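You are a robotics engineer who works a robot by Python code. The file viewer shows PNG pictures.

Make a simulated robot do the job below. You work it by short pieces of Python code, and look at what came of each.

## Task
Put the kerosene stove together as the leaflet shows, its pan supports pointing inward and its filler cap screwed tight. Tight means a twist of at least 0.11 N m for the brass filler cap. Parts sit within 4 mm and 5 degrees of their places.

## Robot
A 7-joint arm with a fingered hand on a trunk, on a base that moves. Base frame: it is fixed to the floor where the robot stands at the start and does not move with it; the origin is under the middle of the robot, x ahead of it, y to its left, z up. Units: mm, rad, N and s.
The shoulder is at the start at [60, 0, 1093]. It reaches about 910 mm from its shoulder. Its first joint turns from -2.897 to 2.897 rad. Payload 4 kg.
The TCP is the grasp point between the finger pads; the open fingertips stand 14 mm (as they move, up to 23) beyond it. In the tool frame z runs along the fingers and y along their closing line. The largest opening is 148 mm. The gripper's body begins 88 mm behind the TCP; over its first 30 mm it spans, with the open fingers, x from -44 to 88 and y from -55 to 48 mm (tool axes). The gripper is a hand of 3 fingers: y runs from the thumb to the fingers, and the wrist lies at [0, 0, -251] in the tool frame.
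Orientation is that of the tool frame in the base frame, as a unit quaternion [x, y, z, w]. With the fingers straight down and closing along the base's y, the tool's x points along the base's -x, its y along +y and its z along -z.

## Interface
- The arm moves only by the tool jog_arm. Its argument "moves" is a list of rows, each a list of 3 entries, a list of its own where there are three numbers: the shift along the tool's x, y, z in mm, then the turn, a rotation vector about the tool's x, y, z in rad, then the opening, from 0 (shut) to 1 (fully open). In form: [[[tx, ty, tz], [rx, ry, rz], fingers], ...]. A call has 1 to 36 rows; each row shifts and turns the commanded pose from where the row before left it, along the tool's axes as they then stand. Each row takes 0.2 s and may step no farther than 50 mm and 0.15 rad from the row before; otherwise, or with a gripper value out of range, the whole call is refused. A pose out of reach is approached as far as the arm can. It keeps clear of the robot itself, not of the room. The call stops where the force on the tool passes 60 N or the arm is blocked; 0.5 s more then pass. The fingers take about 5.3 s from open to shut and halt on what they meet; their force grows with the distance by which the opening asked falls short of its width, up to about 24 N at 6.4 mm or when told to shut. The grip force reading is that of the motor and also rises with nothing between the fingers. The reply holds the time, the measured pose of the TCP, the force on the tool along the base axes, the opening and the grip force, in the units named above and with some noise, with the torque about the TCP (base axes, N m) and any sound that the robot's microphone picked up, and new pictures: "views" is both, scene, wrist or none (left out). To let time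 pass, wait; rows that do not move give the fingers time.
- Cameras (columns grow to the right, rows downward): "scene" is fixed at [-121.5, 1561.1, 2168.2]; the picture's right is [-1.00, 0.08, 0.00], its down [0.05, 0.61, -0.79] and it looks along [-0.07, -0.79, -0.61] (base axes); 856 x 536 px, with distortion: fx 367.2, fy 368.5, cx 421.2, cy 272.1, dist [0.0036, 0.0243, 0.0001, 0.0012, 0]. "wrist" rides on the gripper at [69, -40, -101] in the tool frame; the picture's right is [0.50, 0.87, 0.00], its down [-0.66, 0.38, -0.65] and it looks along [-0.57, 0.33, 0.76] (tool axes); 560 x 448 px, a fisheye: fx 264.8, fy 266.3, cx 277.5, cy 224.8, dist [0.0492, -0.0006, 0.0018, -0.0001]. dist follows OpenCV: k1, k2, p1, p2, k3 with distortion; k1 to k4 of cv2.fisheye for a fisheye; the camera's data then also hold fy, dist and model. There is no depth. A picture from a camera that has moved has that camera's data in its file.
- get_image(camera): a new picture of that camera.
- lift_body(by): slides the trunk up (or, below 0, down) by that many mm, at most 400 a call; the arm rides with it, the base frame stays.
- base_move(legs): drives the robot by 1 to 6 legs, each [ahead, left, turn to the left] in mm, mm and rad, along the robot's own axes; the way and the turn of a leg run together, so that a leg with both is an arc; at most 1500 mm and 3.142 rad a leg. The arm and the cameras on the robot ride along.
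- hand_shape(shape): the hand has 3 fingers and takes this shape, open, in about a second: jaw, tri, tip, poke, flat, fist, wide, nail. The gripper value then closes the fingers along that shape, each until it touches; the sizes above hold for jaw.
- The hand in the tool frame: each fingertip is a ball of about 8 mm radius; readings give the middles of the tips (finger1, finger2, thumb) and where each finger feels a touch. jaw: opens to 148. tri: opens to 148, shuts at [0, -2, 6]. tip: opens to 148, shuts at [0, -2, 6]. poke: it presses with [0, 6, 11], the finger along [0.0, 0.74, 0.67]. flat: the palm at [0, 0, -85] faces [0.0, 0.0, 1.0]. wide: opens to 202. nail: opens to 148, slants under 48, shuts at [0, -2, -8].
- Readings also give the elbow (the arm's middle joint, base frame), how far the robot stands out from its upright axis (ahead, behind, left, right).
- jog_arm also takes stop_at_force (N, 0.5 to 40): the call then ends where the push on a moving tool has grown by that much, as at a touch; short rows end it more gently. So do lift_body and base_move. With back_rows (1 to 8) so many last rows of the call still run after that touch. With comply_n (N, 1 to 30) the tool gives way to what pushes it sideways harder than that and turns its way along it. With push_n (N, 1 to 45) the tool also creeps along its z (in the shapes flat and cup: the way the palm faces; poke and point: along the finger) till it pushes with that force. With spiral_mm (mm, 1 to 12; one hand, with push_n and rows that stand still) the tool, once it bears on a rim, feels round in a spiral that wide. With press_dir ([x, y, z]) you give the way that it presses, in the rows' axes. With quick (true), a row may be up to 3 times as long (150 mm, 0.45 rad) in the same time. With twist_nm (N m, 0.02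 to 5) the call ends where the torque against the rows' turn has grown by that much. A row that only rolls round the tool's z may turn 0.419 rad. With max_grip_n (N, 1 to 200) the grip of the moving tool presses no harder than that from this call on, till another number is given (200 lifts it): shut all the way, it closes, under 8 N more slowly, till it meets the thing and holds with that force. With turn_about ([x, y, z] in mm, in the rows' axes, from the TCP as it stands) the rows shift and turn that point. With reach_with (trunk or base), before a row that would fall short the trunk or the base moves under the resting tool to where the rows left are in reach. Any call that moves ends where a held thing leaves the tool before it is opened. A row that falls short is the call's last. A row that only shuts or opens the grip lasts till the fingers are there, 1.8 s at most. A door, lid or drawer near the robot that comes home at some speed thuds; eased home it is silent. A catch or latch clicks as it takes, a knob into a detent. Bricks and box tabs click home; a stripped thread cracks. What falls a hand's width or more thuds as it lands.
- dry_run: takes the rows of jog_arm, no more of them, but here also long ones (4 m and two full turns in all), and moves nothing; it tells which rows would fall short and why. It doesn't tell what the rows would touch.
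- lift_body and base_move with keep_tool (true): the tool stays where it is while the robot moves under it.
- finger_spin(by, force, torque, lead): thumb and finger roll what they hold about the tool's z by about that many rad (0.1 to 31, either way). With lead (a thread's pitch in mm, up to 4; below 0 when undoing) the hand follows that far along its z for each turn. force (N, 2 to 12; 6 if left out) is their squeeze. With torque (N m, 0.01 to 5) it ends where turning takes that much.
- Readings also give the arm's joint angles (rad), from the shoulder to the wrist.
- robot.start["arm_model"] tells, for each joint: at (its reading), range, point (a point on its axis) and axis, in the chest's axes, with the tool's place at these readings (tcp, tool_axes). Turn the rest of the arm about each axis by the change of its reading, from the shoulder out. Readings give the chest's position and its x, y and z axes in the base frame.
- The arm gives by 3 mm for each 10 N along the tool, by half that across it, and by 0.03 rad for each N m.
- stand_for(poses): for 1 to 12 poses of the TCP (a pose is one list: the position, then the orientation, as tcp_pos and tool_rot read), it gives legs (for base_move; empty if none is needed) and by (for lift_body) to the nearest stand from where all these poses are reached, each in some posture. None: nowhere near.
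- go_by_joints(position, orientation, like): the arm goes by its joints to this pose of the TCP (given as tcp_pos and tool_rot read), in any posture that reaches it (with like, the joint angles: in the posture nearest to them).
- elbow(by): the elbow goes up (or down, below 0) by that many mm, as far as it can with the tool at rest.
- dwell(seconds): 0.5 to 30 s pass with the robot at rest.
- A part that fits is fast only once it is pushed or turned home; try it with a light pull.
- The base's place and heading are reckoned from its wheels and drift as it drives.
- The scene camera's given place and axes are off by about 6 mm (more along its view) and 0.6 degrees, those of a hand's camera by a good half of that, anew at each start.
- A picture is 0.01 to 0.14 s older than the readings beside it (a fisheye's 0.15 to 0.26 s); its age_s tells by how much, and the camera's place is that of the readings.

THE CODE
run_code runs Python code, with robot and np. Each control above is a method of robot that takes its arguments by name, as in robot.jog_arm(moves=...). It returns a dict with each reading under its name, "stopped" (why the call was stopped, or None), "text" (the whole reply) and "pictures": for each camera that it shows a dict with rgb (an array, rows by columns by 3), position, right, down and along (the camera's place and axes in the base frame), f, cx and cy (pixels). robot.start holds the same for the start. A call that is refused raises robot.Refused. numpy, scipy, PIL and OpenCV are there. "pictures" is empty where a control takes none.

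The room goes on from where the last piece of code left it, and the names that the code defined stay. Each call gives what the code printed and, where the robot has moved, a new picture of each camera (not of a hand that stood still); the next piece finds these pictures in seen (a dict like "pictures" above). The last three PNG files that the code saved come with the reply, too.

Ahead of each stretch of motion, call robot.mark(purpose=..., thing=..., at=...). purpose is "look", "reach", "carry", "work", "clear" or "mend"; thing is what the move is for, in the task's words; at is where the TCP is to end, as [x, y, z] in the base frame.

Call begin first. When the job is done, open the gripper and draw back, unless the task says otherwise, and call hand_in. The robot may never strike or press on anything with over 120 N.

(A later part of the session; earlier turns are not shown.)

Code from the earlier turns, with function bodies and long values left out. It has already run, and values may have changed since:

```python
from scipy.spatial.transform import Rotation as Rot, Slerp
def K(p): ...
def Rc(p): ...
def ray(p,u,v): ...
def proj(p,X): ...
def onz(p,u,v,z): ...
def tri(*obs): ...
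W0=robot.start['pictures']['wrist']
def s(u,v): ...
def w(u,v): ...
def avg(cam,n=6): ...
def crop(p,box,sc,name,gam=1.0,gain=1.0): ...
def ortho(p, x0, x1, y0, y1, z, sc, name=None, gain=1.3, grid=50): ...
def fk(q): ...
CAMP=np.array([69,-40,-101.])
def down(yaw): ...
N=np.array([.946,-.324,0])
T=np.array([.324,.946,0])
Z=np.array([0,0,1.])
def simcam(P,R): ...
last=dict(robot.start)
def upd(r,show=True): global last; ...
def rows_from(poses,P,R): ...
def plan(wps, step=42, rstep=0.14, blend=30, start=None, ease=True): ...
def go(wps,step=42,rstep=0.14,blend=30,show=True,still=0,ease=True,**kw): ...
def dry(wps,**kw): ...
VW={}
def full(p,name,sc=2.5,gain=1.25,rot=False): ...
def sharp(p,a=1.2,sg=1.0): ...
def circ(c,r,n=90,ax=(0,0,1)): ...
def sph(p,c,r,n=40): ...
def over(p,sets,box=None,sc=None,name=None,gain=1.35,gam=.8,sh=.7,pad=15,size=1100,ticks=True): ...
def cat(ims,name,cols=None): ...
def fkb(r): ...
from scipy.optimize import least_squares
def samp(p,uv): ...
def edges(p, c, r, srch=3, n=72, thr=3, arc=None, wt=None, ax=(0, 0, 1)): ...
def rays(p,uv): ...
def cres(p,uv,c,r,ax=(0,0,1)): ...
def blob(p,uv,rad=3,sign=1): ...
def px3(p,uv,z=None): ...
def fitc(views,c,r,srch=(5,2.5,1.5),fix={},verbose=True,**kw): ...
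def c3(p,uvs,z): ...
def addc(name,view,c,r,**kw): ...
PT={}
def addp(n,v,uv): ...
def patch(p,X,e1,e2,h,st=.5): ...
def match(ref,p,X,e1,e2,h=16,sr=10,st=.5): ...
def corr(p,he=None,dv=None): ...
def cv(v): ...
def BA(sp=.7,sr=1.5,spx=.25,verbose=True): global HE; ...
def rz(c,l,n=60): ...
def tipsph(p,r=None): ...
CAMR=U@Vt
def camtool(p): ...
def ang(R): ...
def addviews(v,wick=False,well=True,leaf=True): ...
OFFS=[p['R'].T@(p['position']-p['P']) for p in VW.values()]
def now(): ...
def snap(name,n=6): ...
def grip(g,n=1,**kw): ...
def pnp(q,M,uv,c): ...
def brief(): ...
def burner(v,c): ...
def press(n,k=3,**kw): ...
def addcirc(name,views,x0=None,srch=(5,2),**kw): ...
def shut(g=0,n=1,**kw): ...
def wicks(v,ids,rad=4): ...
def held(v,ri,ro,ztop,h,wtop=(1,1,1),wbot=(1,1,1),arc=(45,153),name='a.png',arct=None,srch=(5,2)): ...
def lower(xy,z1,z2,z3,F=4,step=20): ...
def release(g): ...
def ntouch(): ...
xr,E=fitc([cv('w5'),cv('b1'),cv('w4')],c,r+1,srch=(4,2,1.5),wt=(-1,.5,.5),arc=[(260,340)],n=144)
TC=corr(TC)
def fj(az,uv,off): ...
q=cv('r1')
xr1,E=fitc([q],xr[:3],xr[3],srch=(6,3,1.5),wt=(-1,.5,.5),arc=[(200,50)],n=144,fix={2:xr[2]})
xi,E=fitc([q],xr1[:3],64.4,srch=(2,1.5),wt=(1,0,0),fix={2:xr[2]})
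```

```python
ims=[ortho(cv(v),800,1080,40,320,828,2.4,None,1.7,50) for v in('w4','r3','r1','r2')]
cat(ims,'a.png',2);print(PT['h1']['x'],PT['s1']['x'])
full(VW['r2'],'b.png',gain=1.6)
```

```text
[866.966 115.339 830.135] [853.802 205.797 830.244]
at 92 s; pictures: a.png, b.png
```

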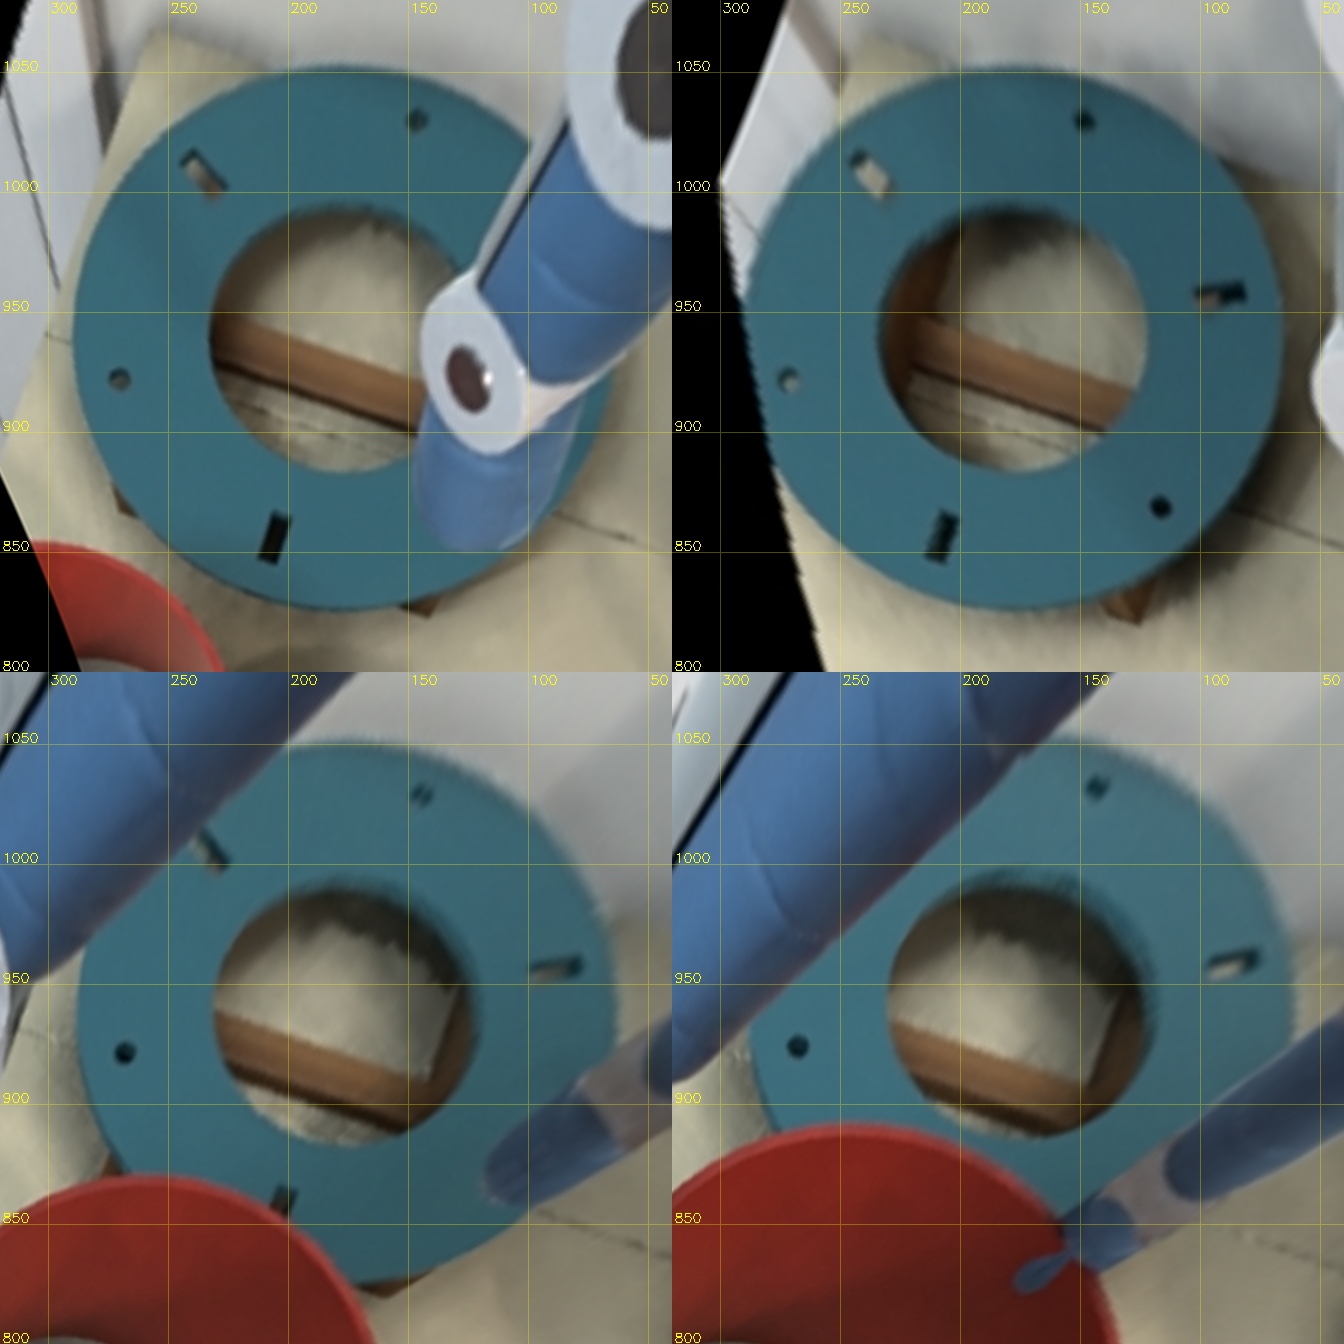

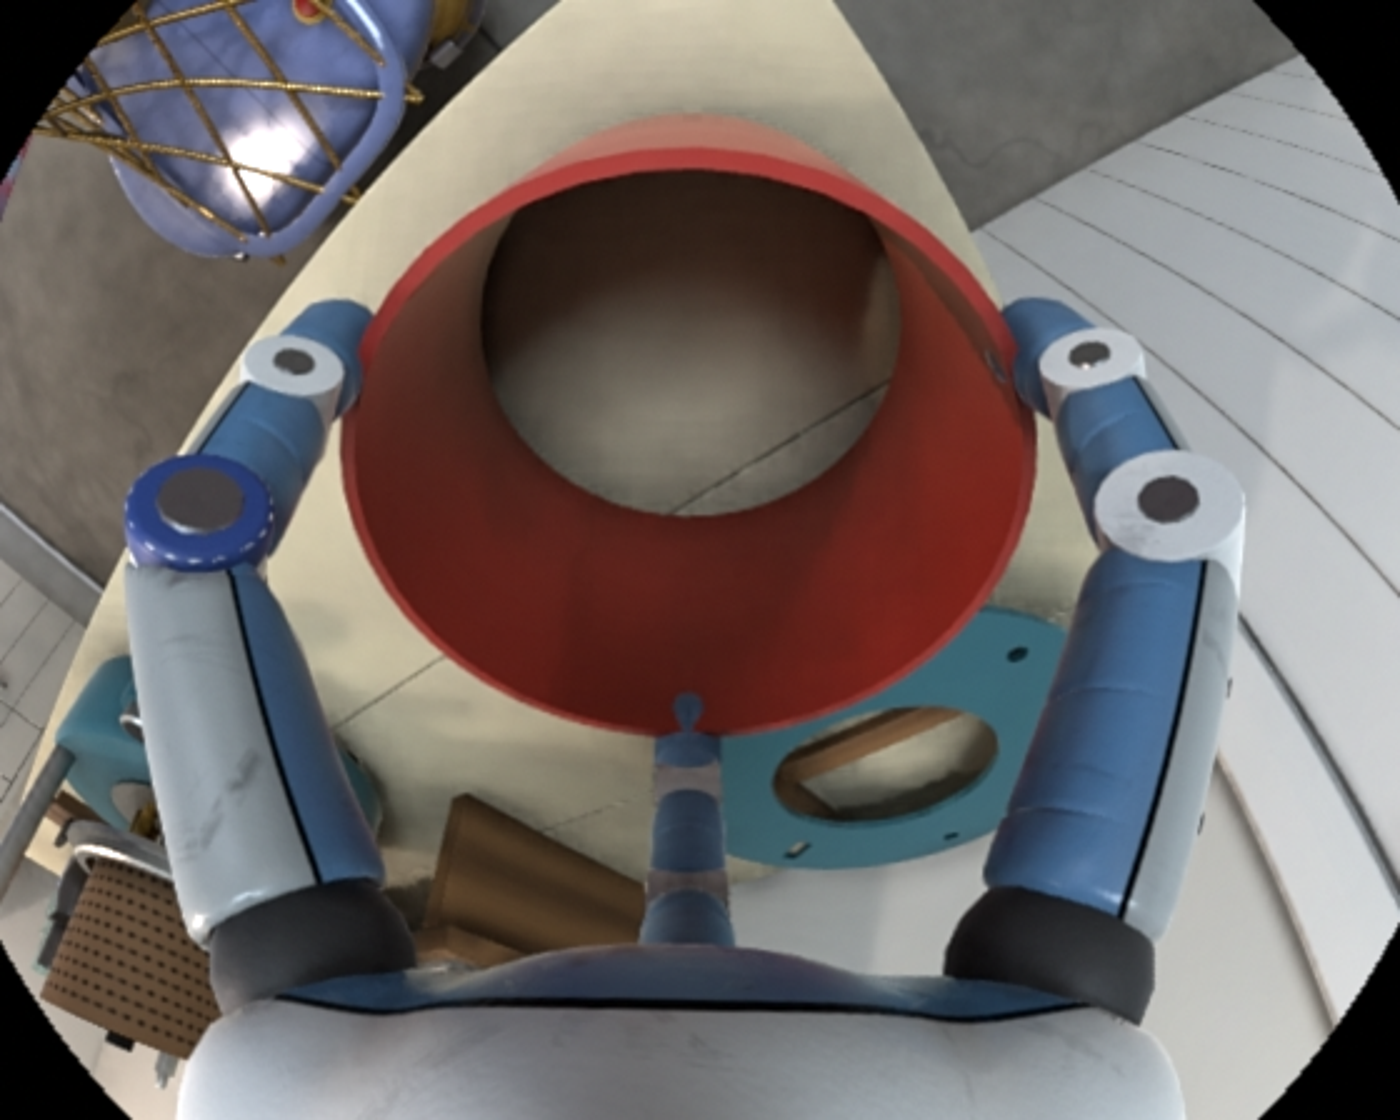

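```python
S2=avg('scene',6)
for nm,uv,z in[('foot',(269,445),0),('caster',(320,429),0)]:
    X=onz(S2,*uv,z);print(nm,X,X@N,X@T)
for v,uv in[('w1',(362,143)),('w2',(391,67))]:
    X=onz(cv(v),*uv,0);print('foot',X@N,X@T)
for v,uv in[('w4',(245,2)),('w4',(180,170)),('d1',(232,78)),('r1',(240,2))]:
    X=onz(cv(v),*uv,801);print('edge',X@N,X@T)
def quat(R): return Rot.from_matrix(R).as_quat().tolist()
print(robot.stand_for(poses=[[937,177,832]+quat(down(-49)),[937,177,950]+quat(down(-49)),[562,-412,840]+quat(down(-109)),[604,61,812]+quat(down(-111))])['text'])
ch=np.array(last['chest position'])*[1,1,0]
over(S2,[circ(ch,305),circ(ch+[0,0,900],220)],(200,250,440,470),5,'a.png',gain=1.8);
```

```text
foot [698.001 357.865   0.   ] 544.3608565398957 564.6924145237263
caster [407.041 282.379   0.   ] 293.56968627014135 399.01171387436347
foot 542.9003377968423 563.2567863284529
foot 539.4114076412226 545.4710040138979
edge 515.103457349144 437.2220561013361
edge 519.0855903467195 175.04961978296666
edge 510.20022006135184 -101.96836464913096
edge 519.9177828167903 551.5050571121291
legs: [[150.0, 0.0, 0.0]]
by: -200.0
a.png (200, 250, 440, 470) 5
at 92 s; pictures: scene, wrist, a.png
```

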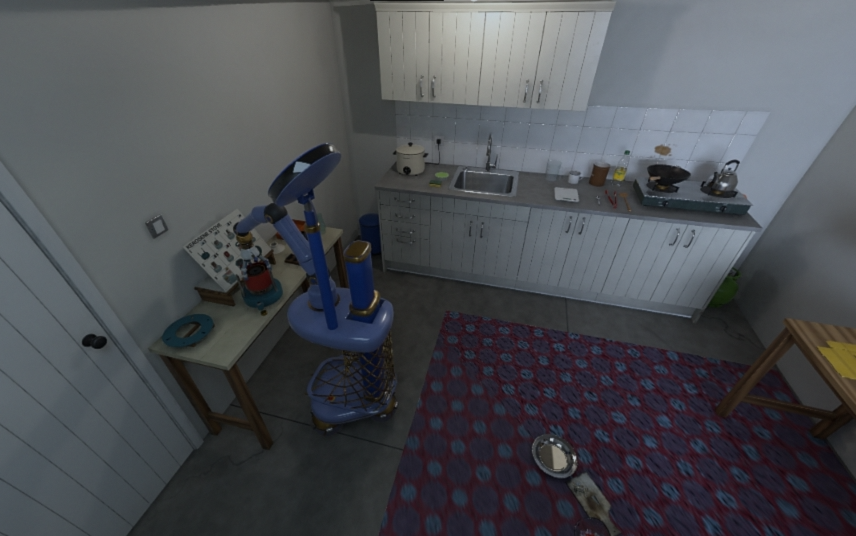

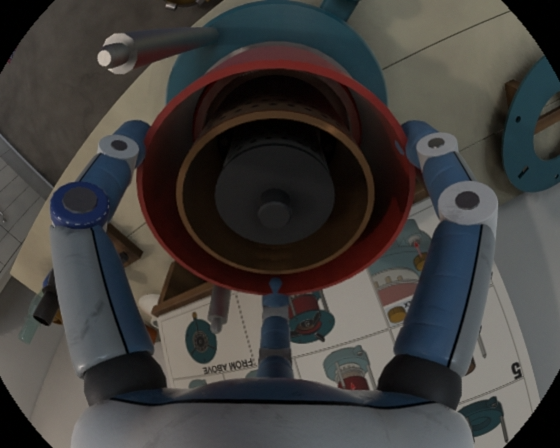

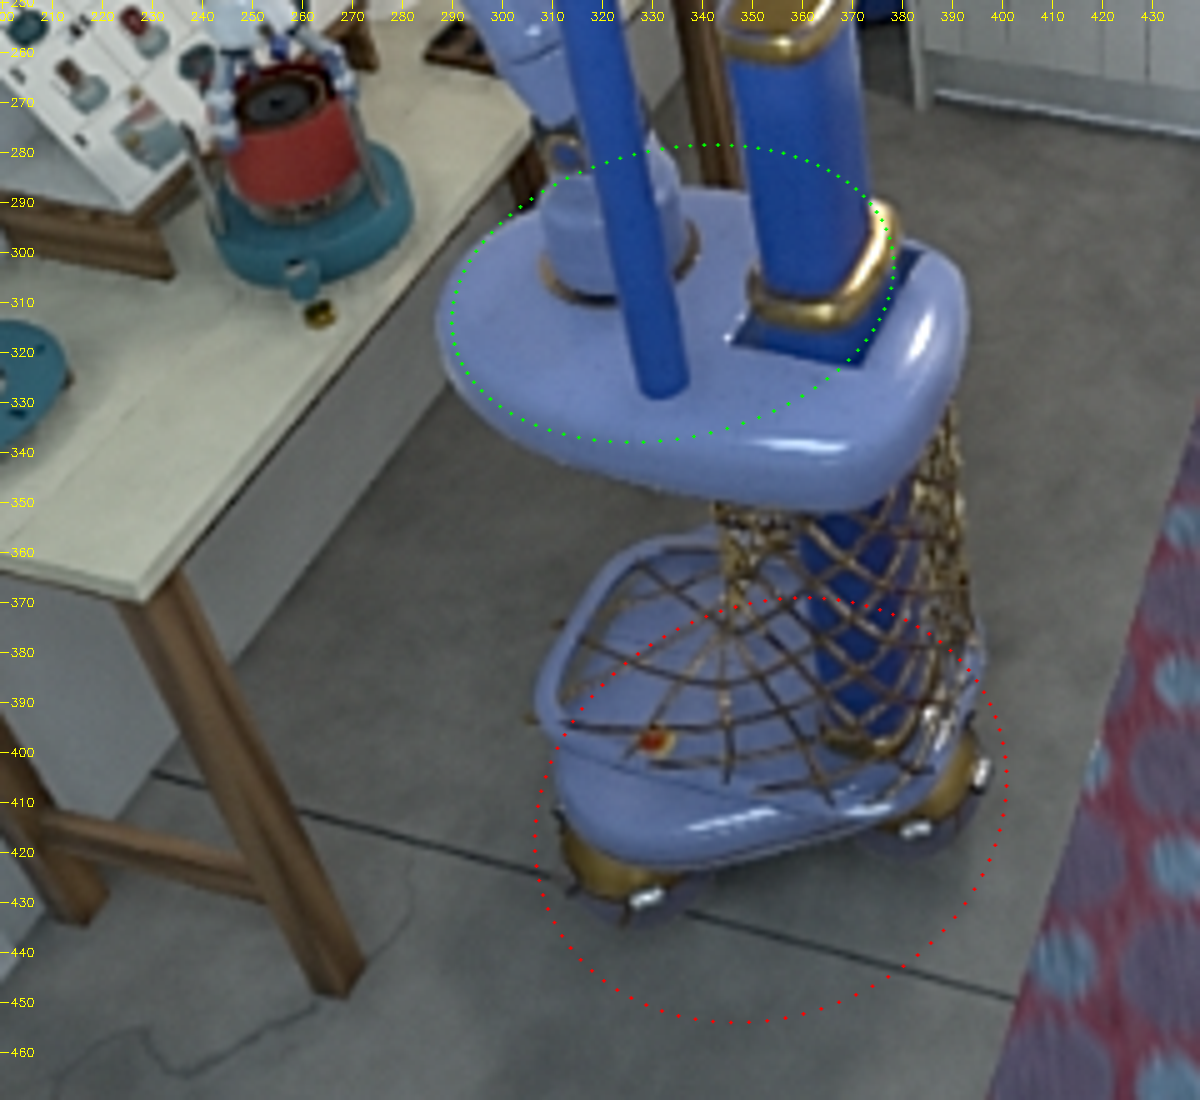

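```python
robot.mark(purpose='clear',thing='red wind shield',at=[642,-81,1060])
release(1.0)
go([([642.3,-81,1060],None,1)],step=25,show=False);brief();snap('r5')
robot.mark(purpose='reach',thing='top ring',at=[937,177,831])
upd(robot.base_move(legs=[[48,48,0]]),False);brief();print(last['chest position'],last['chest axes']);snap('t0')
go([([800,150,1040],down(-65),.72),([937,177,950],down(-49),.52),([937,177,880],down(-49),.42)],step=30,blend=70,show=False,still=1);brief();snap('t1');print(last['joint angles'])
```

```text
t 93.0 cam [640.8 -80.1 988.5] (-83.28, array([3.9, 2.4])) read [640.8, -80.5, 987.0] F [0.25, -0.03, -0.15] M [-0.03, -0.01, 0.0] gap 148.0 0.1 stop None []
t 94.5 cam [ 644.4  -81.5 1058.5] (-83.24, array([4., 1.])) read [643.6, -80.7, 1058.3] F [-0.2, -0.8, -0.1] M [-0.01, 0.02, 0.01] gap 148.1 0.0 stop None []
r5 tcp from camera [ 644.3  -81.5 1058.5] (-83.24, array([4., 1.]))
t 95.8 cam [ 703.4  -49.6 1058.6] (-83.16, array([-0.2,  1.3])) read [703.2, -50.8, 1058.0] F [-0.2, -0.6, 0.7] M [-0.02, 0.04, 0.03] gap 148.1 0.0 stop None []
[263.5, 177.4, 1092.4] [[0.9452, -0.3266, 0.0002], [0.3266, 0.9452, 0.0001], [-0.0002, 0.0, 1.0]]
t0 tcp from camera [ 703.4  -49.6 1058.6] (-83.16, array([-0.2,  1.3]))
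t 99.9 cam [937.  176.8 879.4] (-49.29, array([ 3.7, -6.1])) read [936.7, 175.9, 879.8] F [0.5, -1.1, -0.1] M [0.0, 0.0, 0.0] gap 58.1 0.1 stop None []
t1 tcp from camera [937.  176.8 879.4] (-49.29, array([ 3.7, -6.1]))
[-0.346, 1.03, 0.04, 0.979, -0.044, 1.129, -0.66]
at 100 s; pictures: scene, wrist
```

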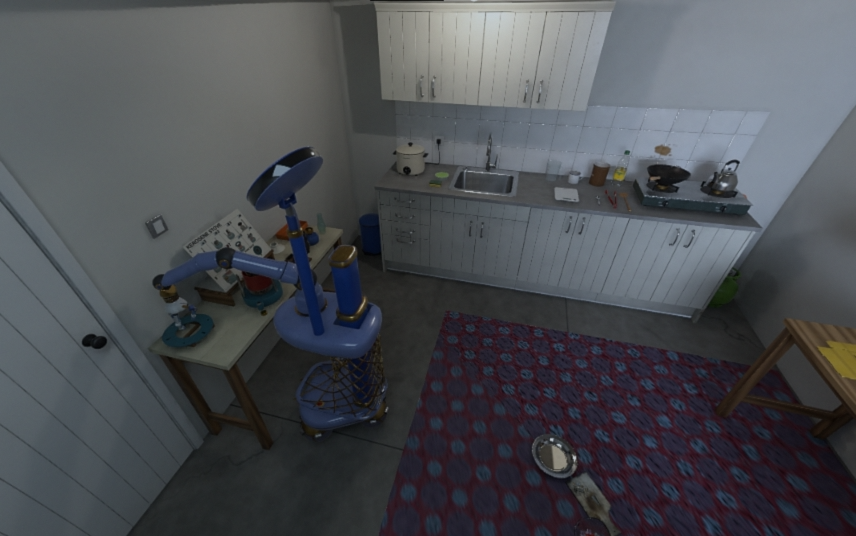

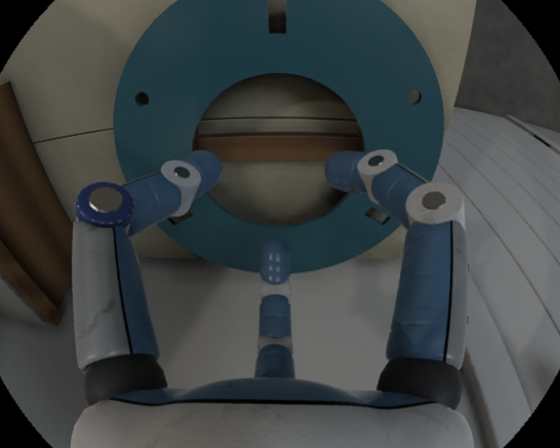

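```python
for v in('r5','t0'):
    fitc([cv(v)],[643,-82.7,991.3],45.4,srch=(4,1.5),wt=(1,0,0),fix={3:45.4})
    fitc([cv(v)],[642.5,-82,994.7],64.3,srch=(3,1.5),wt=(1,0,0),fix={3:64.3})
q=cv('t1')
xo,E=fitc([q],[937,177,829],113,srch=(6,3,1.5),wt=(1,0,-.3),n=144,fix={2:829.5})
xo2,E=fitc([q,cv('r1'),cv('w4'),cv('w5')],[937,177,829],113,srch=(3,1.5),wt=(1,0,-.3),n=144)
xi2,E2=fitc([q],xo[:3],55,srch=(4,1.5),wt=(-1,0,1),arc=[(100,220)],fix={2:829.5})
over(q,[circ(xo[:3],xo[3]),circ(xi2[:3],xi2[3]),circ(xi2[:3]-[0,0,5],xi2[3])],(100,0,460,280),4,'a.png',gain=1.8);
```

```text
[642.97 -83.21 990.14  45.4 ] n [72] med 0.1
[642.   -81.93 994.07  64.3 ] n [72] med 0.13
[642.18 -82.68 990.41  45.4 ] n [66] med 0.08
[641.26 -81.39 994.33  64.3 ] n [65] med 0.09
[940.03 176.15 829.5  113.21] n [101] med 0.11
[939.8  176.25 827.58 113.94] n [95, 74, 117, 63] med 0.45
[940.18 176.1  829.5   56.63] n [25] med 0.01
a.png (100, 0, 460, 280) 4
at 100 s; pictures: a.png
```

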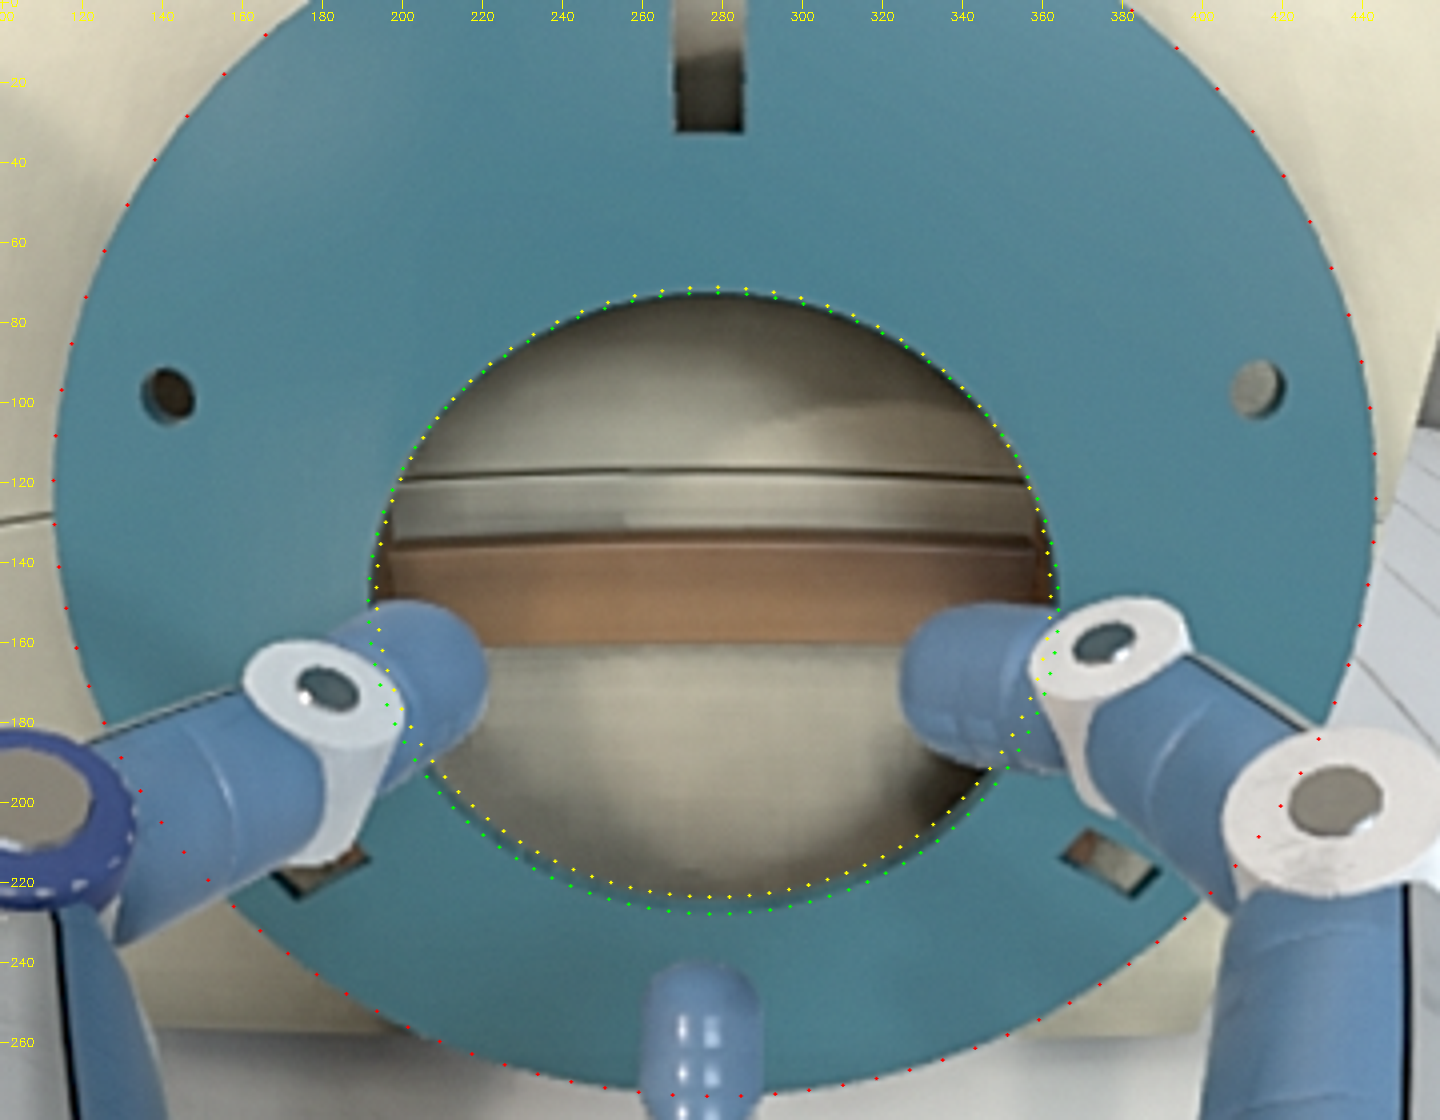

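```python
RD={'A':np.array([716.4,-21,1008.]),'B':np.array([553,-52.7,1009.]),'C':np.array([660.4,-177,1009.])}
ims=[]
for k,vs in[('A',['g3','g4','d3','d4','w3']),('B',['g4','d3','o4','r4','r5']),('C',['w3','o4','r4','w2','w4'])]:
    for v in vs:
        u=proj(cv(v),RD[k])[0].round().astype(int);ims.append(over(cv(v),[circ(RD[k],3,10)],(u[0]-18,u[1]-20,u[0]+18+(10 if k=='B' else 0)*0,u[1]+16),8))
cat(ims,'a.png',5)
for uv in[(141.5,98.5),(414,96.5)]:
    c=px3(q,np.array([uv]),829.5)[0];x,E=fitc([q],c,4.7,srch=(1.5,1),fix={2:829.5},wt=(-1,0,1));d=x[:2]-xi2[:2];print(np.linalg.norm(d),np.degrees(np.arctan2(d[1],d[0])))
```

```text
[868.27 113.66 829.5    4.48] n [72] med 0.11
95.23175230317128 -139.03086004617805
[921.57 269.43 829.5    4.61] n [72] med 0.09
95.17073877815115 101.27807065325152
at 100 s; pictures: a.png
```

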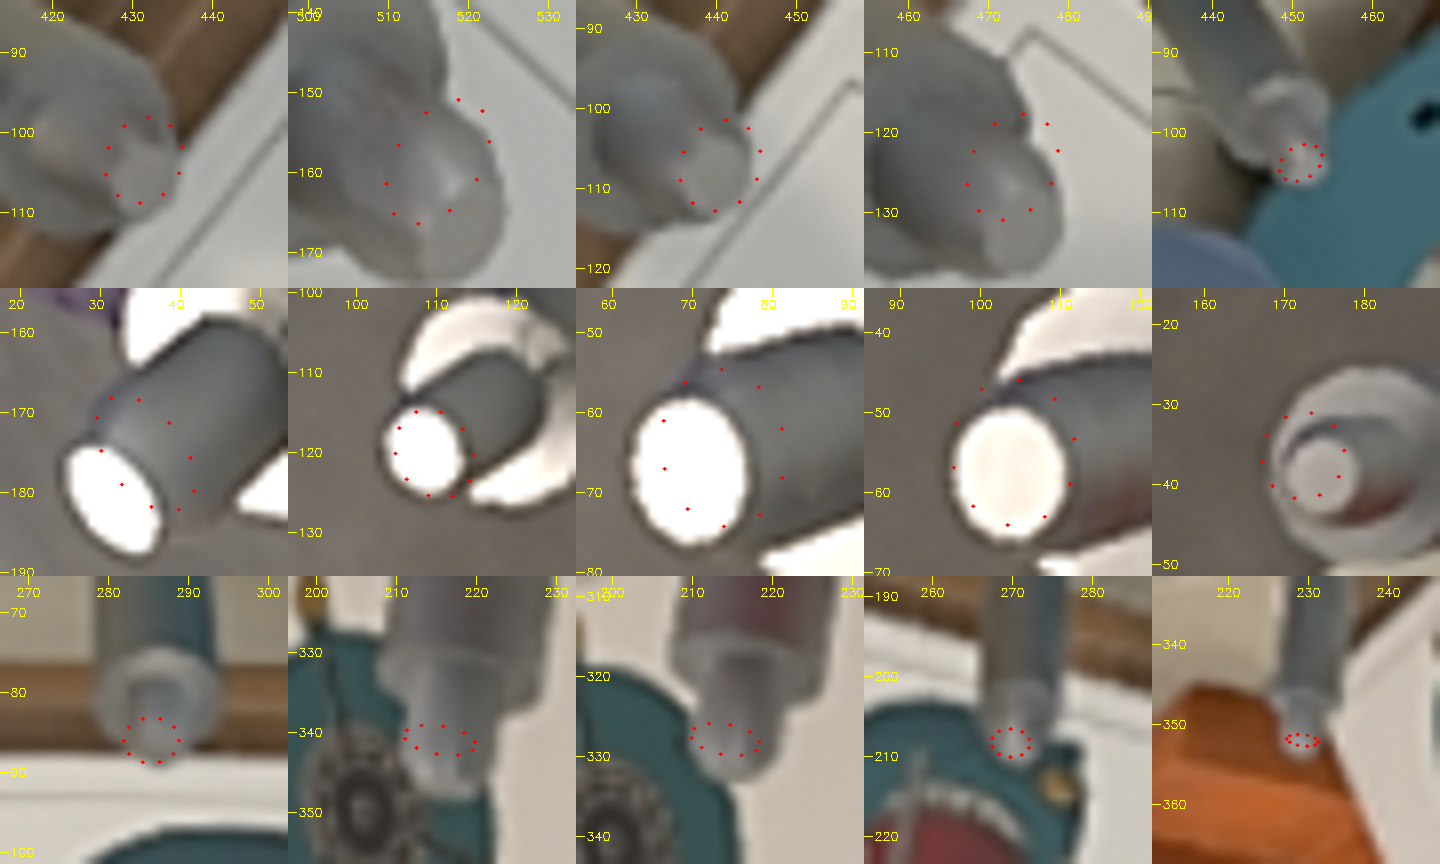

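```python
obs={'A':[('g3',431.3,105.8),('g4',519.5,166.5),('d3',440.3,108.5),('d4',474.7,132),('w3',451.3,104.2)],'B':[('g4',31.5,180.8),('d3',108.5,120),('o4',69.8,67.3),('r4',103.6,57.7),('r5',175,38.7)],'C':[('w3',286.4,86.4),('o4',216,346.3),('r4',215.3,331.6),('w2',270.1,209),('w4',229.2,353.6)]}
for k,l in obs.items():
    X,e=tri(*[(cv(v),u,w_) for v,u,w_ in l]);RD[k]=X;print(k,X,e)
RC=np.mean(list(RD.values()),0);print(RC,[(np.linalg.norm(X-RC).round(1),np.degrees(np.arctan2(*(X-RC)[1::-1])).round(1)) for X in RD.values()])
cat([over(cv(v),rz(RD['B'],[(2.3,RD['B'][2]),(3.3,RD['B'][2]-3),(3.3,RD['B'][2]-11),(6.5,RD['B'][2]-11)]),size=500,pad=8) for v in('g4','o4','d3')],'a.png')
go([([940.3,176.1,831],down(-49),.46)],step=12,show=False);brief();snap('t2')
shut(.55);snap('t3');
```

```text
A [ 714.6  -22.1 1011.6] [0.4, 0.5, 1.0, 1.3, 0.8]
B [ 556.   -51.3 1014.3] [0.3, 0.8, 0.4, 0.1, 0.8]
C [ 660.4 -176.3 1011.7] [1.0, 1.3, 0.9, 1.2, 0.2]
[ 643.667  -83.233 1012.533] [(np.float64(93.6), np.float64(40.8)), (np.float64(93.3), np.float64(160.0)), (np.float64(94.6), np.float64(-79.8))]
t 101.4 cam [939.1 176.3 831.4] (-48.7, array([-1.1,  4.2])) read [939.7, 175.5, 830.8] F [-0.3, -0.3, 0.2] M [0.0, -0.01, -0.04] gap 65.8 0.1 stop None []
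t2 tcp from camera [939.1 176.3 831.4] (-48.7, array([-1.1,  4.2]))
t 103.7 cam [938.8 177.4 833.4] (-48.61, array([1.9, 6.1])) read [939.1, 177.3, 832.1] F [-1.35, 0.63, 2.36] M [0.01, -0.13, 0.05] gap 78.1 0.1 stop None []
[[40.0, 23.2, 5.6], [-40.4, 22.6, 4.4], [-0.6, -47.0, 6.5]] [[49.1, 28.3, 5.1], [-48.8, 27.8, 4.0], [0.2, -55.0, 3.5]]
t3 tcp from camera [938.8 177.4 833.3] (-48.61, array([1.9, 6.1]))
at 104 s; pictures: scene, wrist, a.png
```

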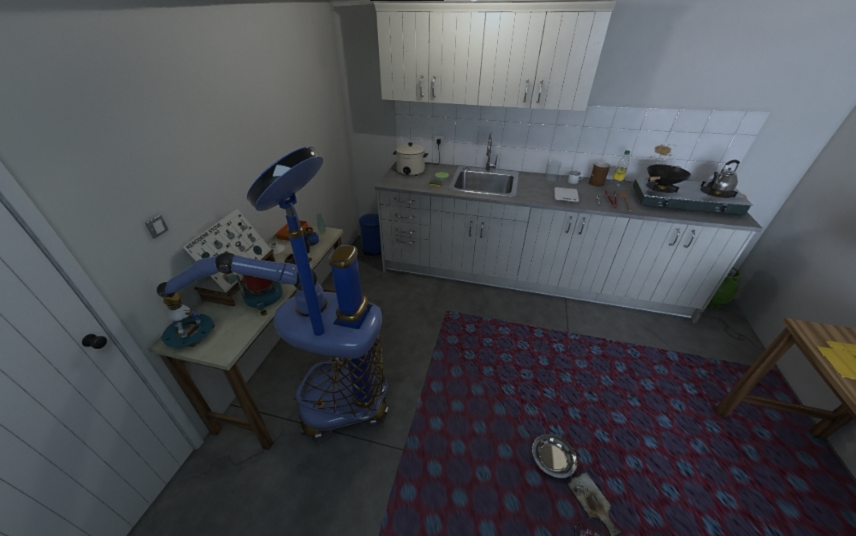

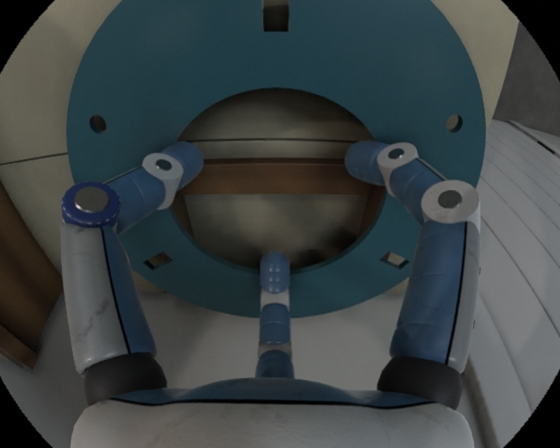

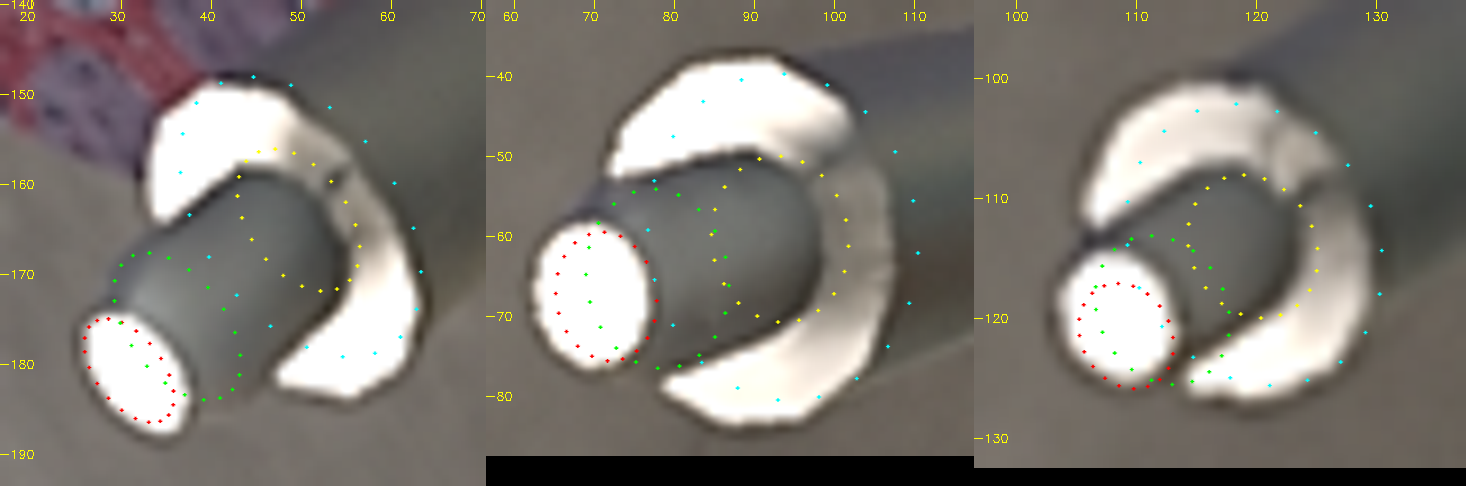

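```python
shut(.62);snap('t4')
robot.mark(purpose='carry',thing='top ring',at=[643,-83,1011])
P,R=now();go([(P+[0,0,10],None,None)],step=5,show=False,still=2);brief();print(last['fingertips'],last.get('touch'));snap('t5');
```

```text
t 106.1 cam [939.2 178.1 836.9] (-48.65, array([ 8.3, 14. ])) read [939.7, 177.1, 837.6] F [-1.23, 0.72, 5.98] M [0.02, 0.04, -0.03] gap 90.6 0.0 stop None []
[[41.6, 23.9, 5.8], [-41.8, 23.8, 6.0], [0.1, -49.5, 5.4]] [[48.8, 27.1, 8.6], [-48.1, 27.8, 9.3], [0.6, -56.7, 7.1]]
t4 tcp from camera [939.2 178.1 836.9] (-48.65, array([ 8.3, 14. ]))
t 107.8 cam [940.  177.7 843.1] (-48.63, array([-2.6,  5.1])) read [941.0, 175.5, 842.6] F [-0.8, -0.49, 2.95] M [0.13, 0.02, 0.03] gap 99.4 0.1 stop None []
[[47.1, 26.8, 5.2], [-48.6, 28.0, 6.4], [0.2, -65.8, 5.3]] [[47.2, 29.0, 14.1], None, None]
t5 tcp from camera [940.  177.6 843.1] (-48.63, array([-2.6,  5.1]))
at 108 s; pictures: scene, wrist
```

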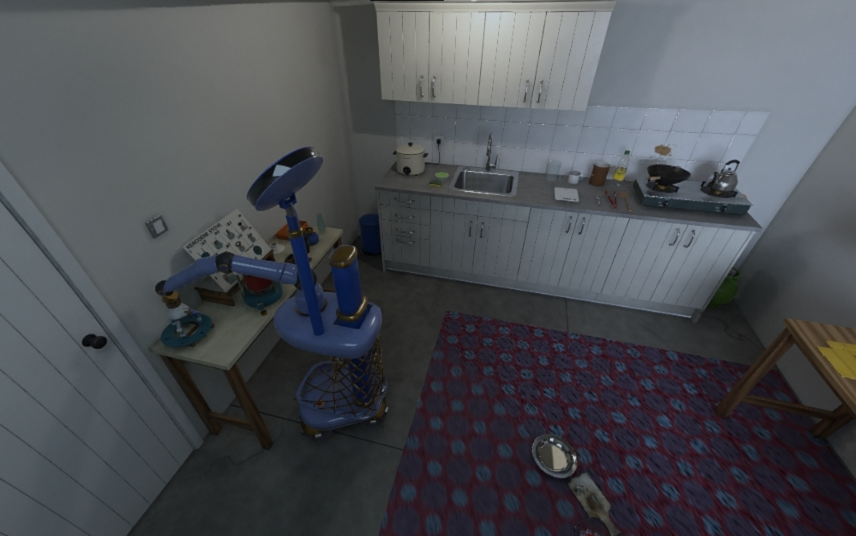

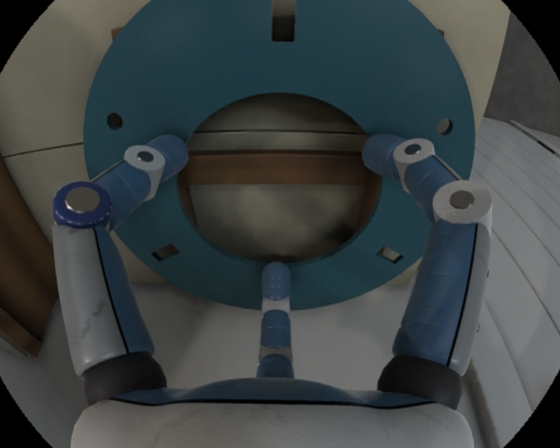

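```python
RO,RI,RH=112.0,56.05,94.2
def ringpts(x):  # x: centre of top face, rotvec tilt (mrad), hole azimuth deg
    Rt=Rot.from_rotvec([x[3]/1000,x[4]/1000,0]).as_matrix();ax=Rt[:,2]
    H=[x[:3]+Rt@np.array([RH*np.cos(np.radians(x[5]+120*i)),RH*np.sin(np.radians(x[5]+120*i)),0]) for i in range(3)]
    return ax,H,Rt
def teal(c): 
    c=np.atleast_2d(c);return (c[:,1]>1.3*c[:,0])&(c[:,2]<1.33*c[:,1])&(c[:,2]>c[:,1])
def ringfit(v,x0,holes,srch=(6,3,1.5),level=False,name='a.png',box=(0,0,560,448),sc=2.5):
    q=cv(v);x=np.array(x0,float)
    for s_ in srch:
        ax,H,Rt=ringpts(x);O=[]
        def side(e,r):
            d=rays(q,e);X=q['position']+d*(((x[:3]-q['position'])@ax)/(d@ax))[:,None];u=X-x[:3];u/=np.linalg.norm(u,axis=1)[:,None];return X,u,(u*(q['position']-X)).sum(1)
        e=edges(q,x[:3],RO,s_,180,wt=(1,0,-.5),ax=ax);X,u,f_=side(e,RO);ok=teal(samp(q,proj(q,X-2.5*u)))&~teal(samp(q,proj(q,X+2.5*u)));O.append(('o',e[ok&(f_<0)]));O.append(('ob',e[ok&(f_>0)]))
        e=edges(q,x[:3],RI,s_,120,wt=(-1,0,1),ax=ax);X,u,f_=side(e,RI);ok=teal(samp(q,proj(q,X+2*u)));O.append(('i',e[ok&(f_>3)]))
        if s_<4:
            for h in holes:
                e=edges(q,H[h],4.5,s_,24,wt=(-1,0,1),ax=ax)
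                if len(e):
                    d=rays(q,e);X=q['position']+d*(((x[:3]-q['position'])@ax)/(d@ax))[:,None];u=X-H[h];u/=np.linalg.norm(u,axis=1)[:,None]
                    O.append((h,e[(u*(q['position']-X)).sum(1)>-8]))
        def f(y):
            ax,H,Rt=ringpts(y)
            return np.concatenate([cres(q,e,*{'o':(y[:3],RO),'ob':(y[:3]-4*ax,RO),'i':(y[:3],RI)}[k],ax) if isinstance(k,str) else cres(q,e,H[k],4.5,ax) for k,e in O]+[[(y[5]-x0[5])*.01],y[3:5]*(3 if level else 0)])
        o=least_squares(f,x,loss='soft_l1' if level else 'cauchy',f_scale=max(.3,s_/5));x=o.x
    ax,H,Rt=ringpts(x);print(v,'ring',x.round(2),[(k,len(e)) for k,e in O],'med',np.median(abs(o.fun)).round(2))
    if name: over(q,[circ(x[:3],RO,120,ax),circ(x[:3],RI,60,ax)]+[circ(h,4.5,12,ax) for h in H],box,sc,name,gain=1.7)
    return x
xa=ringfit('t1',[940,176,831,0,0,101.1],[0,1],name=None)
xa=ringfit('t2',xa,[0,1],name=None)
xr5=ringfit('t5',[946,177,831,0,0,100],[0,1],srch=(10,5,3,1.5))
```

```text
t1 ring [939.38 176.51 831.18  -1.48   2.52 101.08] [('o', 123), ('ob', 0), ('i', 28), (0, 12), (1, 12)] med 0.1
t2 ring [938.26 177.1  829.14   0.74   4.53 101.08] [('o', 104), ('ob', 0), ('i', 26), (0, 12), (1, 13)] med 0.1
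t5 ring [945.17 177.52 831.3    3.41   1.83 100.45] [('o', 118), ('ob', 0), ('i', 29), (0, 12), (1, 12)] med 0.1
a.png (0, 0, 560, 448) 2.5
at 108 s; pictures: a.png
```

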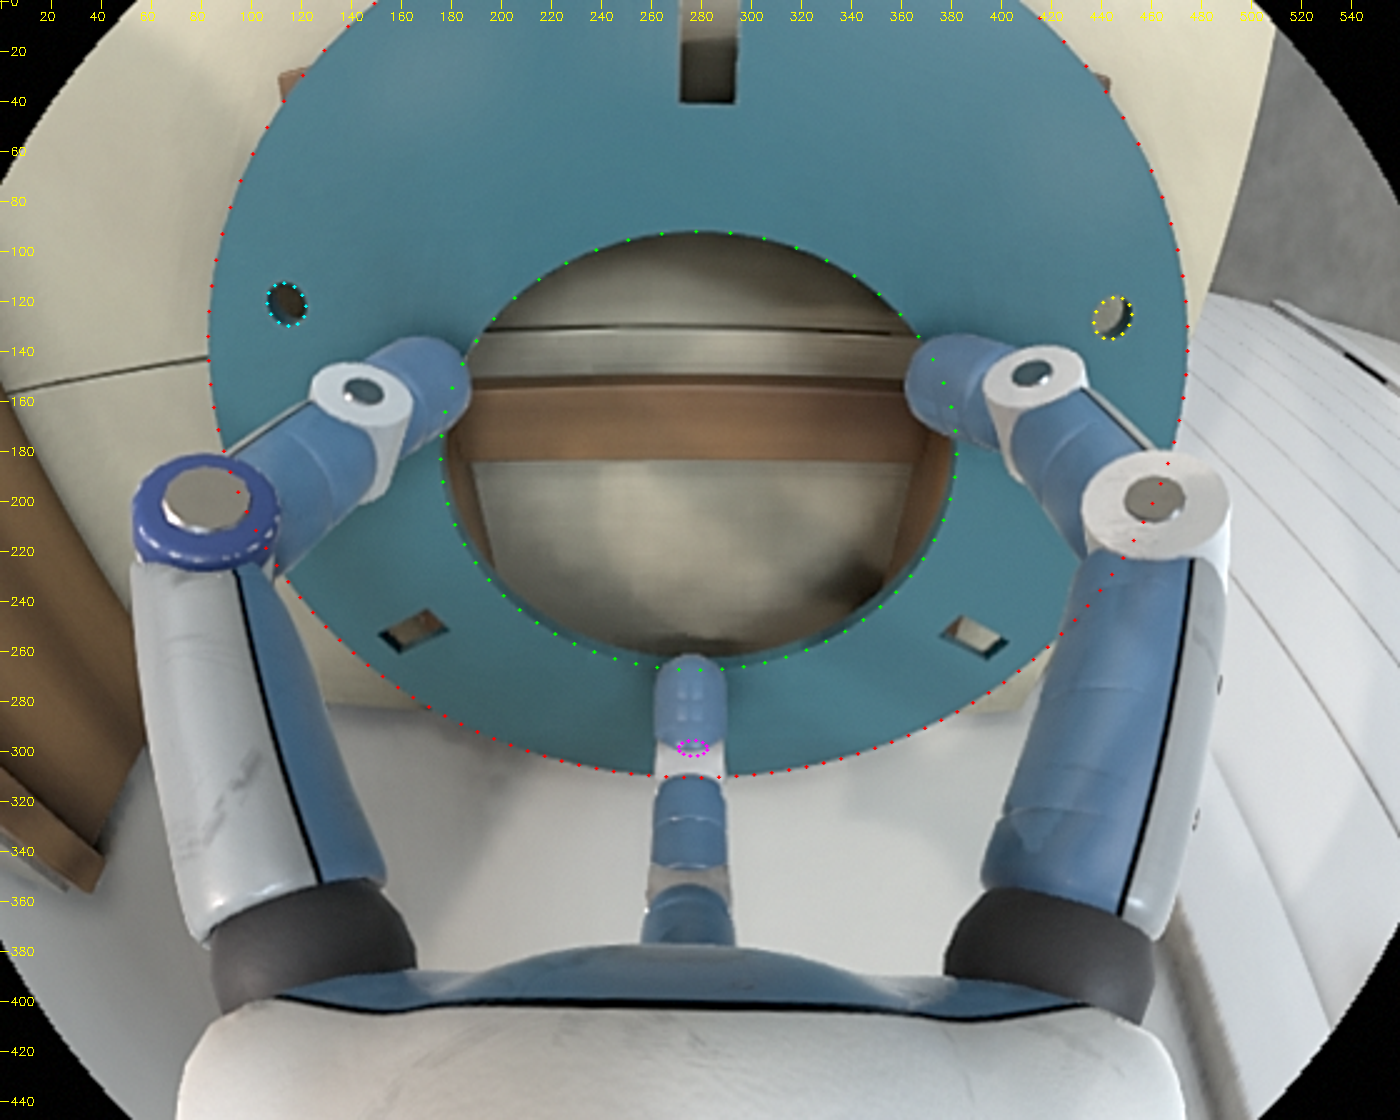

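```python
az=np.radians(xr5[5]+60);u=np.array([np.cos(az),np.sin(az),0])
Rg=down(np.degrees(az)-90)@Rot.from_rotvec([-np.radians(5),0,0]).as_matrix();print(Rg)
Pg=np.r_[xr5[:2],828.6]+91.9*u-6*Rg[:,2];print(Pg)
robot.mark(purpose='mend',thing='top ring',at=Pg.tolist())
P,R=now()
wp=[(P+[0,0,22],None,.62),(Pg+[0,0,22],Rg,.64)]
dry(wp,step=15,blend=10)
go(wp,step=15,blend=10,show=False,still=2);brief();print(last['joint angles'],last['fingertips']);snap('t6')
xr6=ringfit('t6',xr5,[0,1])
```

```text
[[-0.335 -0.939 -0.082]
 [-0.942  0.333  0.029]
 [ 0.     0.087 -0.996]]
[859.059 208.092 834.577]
19 every row is in reach
fingertips at the last pose, as now bent (base frame): [[818.0, 171.0, 853.0], [848.0, 261.0, 852.0], [921.0, 185.0, 844.0]]
t 112.1 cam [858.8 206.3 854.9] (70.62, array([-81.1,  22.6])) read [859.2, 206.2, 854.0] F [-0.27, -0.35, 0.11] M [-0.02, 0.0, 0.02] gap 93.3 0.1 stop None []
[-0.099, 0.956, 0.518, 1.347, -0.45, 1.038, -2.445] [[48.3, 28.5, 6.2], [-48.0, 27.8, 6.2], [0.0, -54.5, 5.8]]
t6 tcp from camera [858.8 206.3 854.9] (70.62, array([-81.1,  22.6]))
t6 ring [945.77 176.95 831.74  -6.71  -1.47 100.33] [('o', 65), ('ob', 0), ('i', 26), (0, 12), (1, 5)] med 0.11
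a.png (0, 0, 560, 448) 2.5
at 112 s; pictures: scene, wrist, a.png
```

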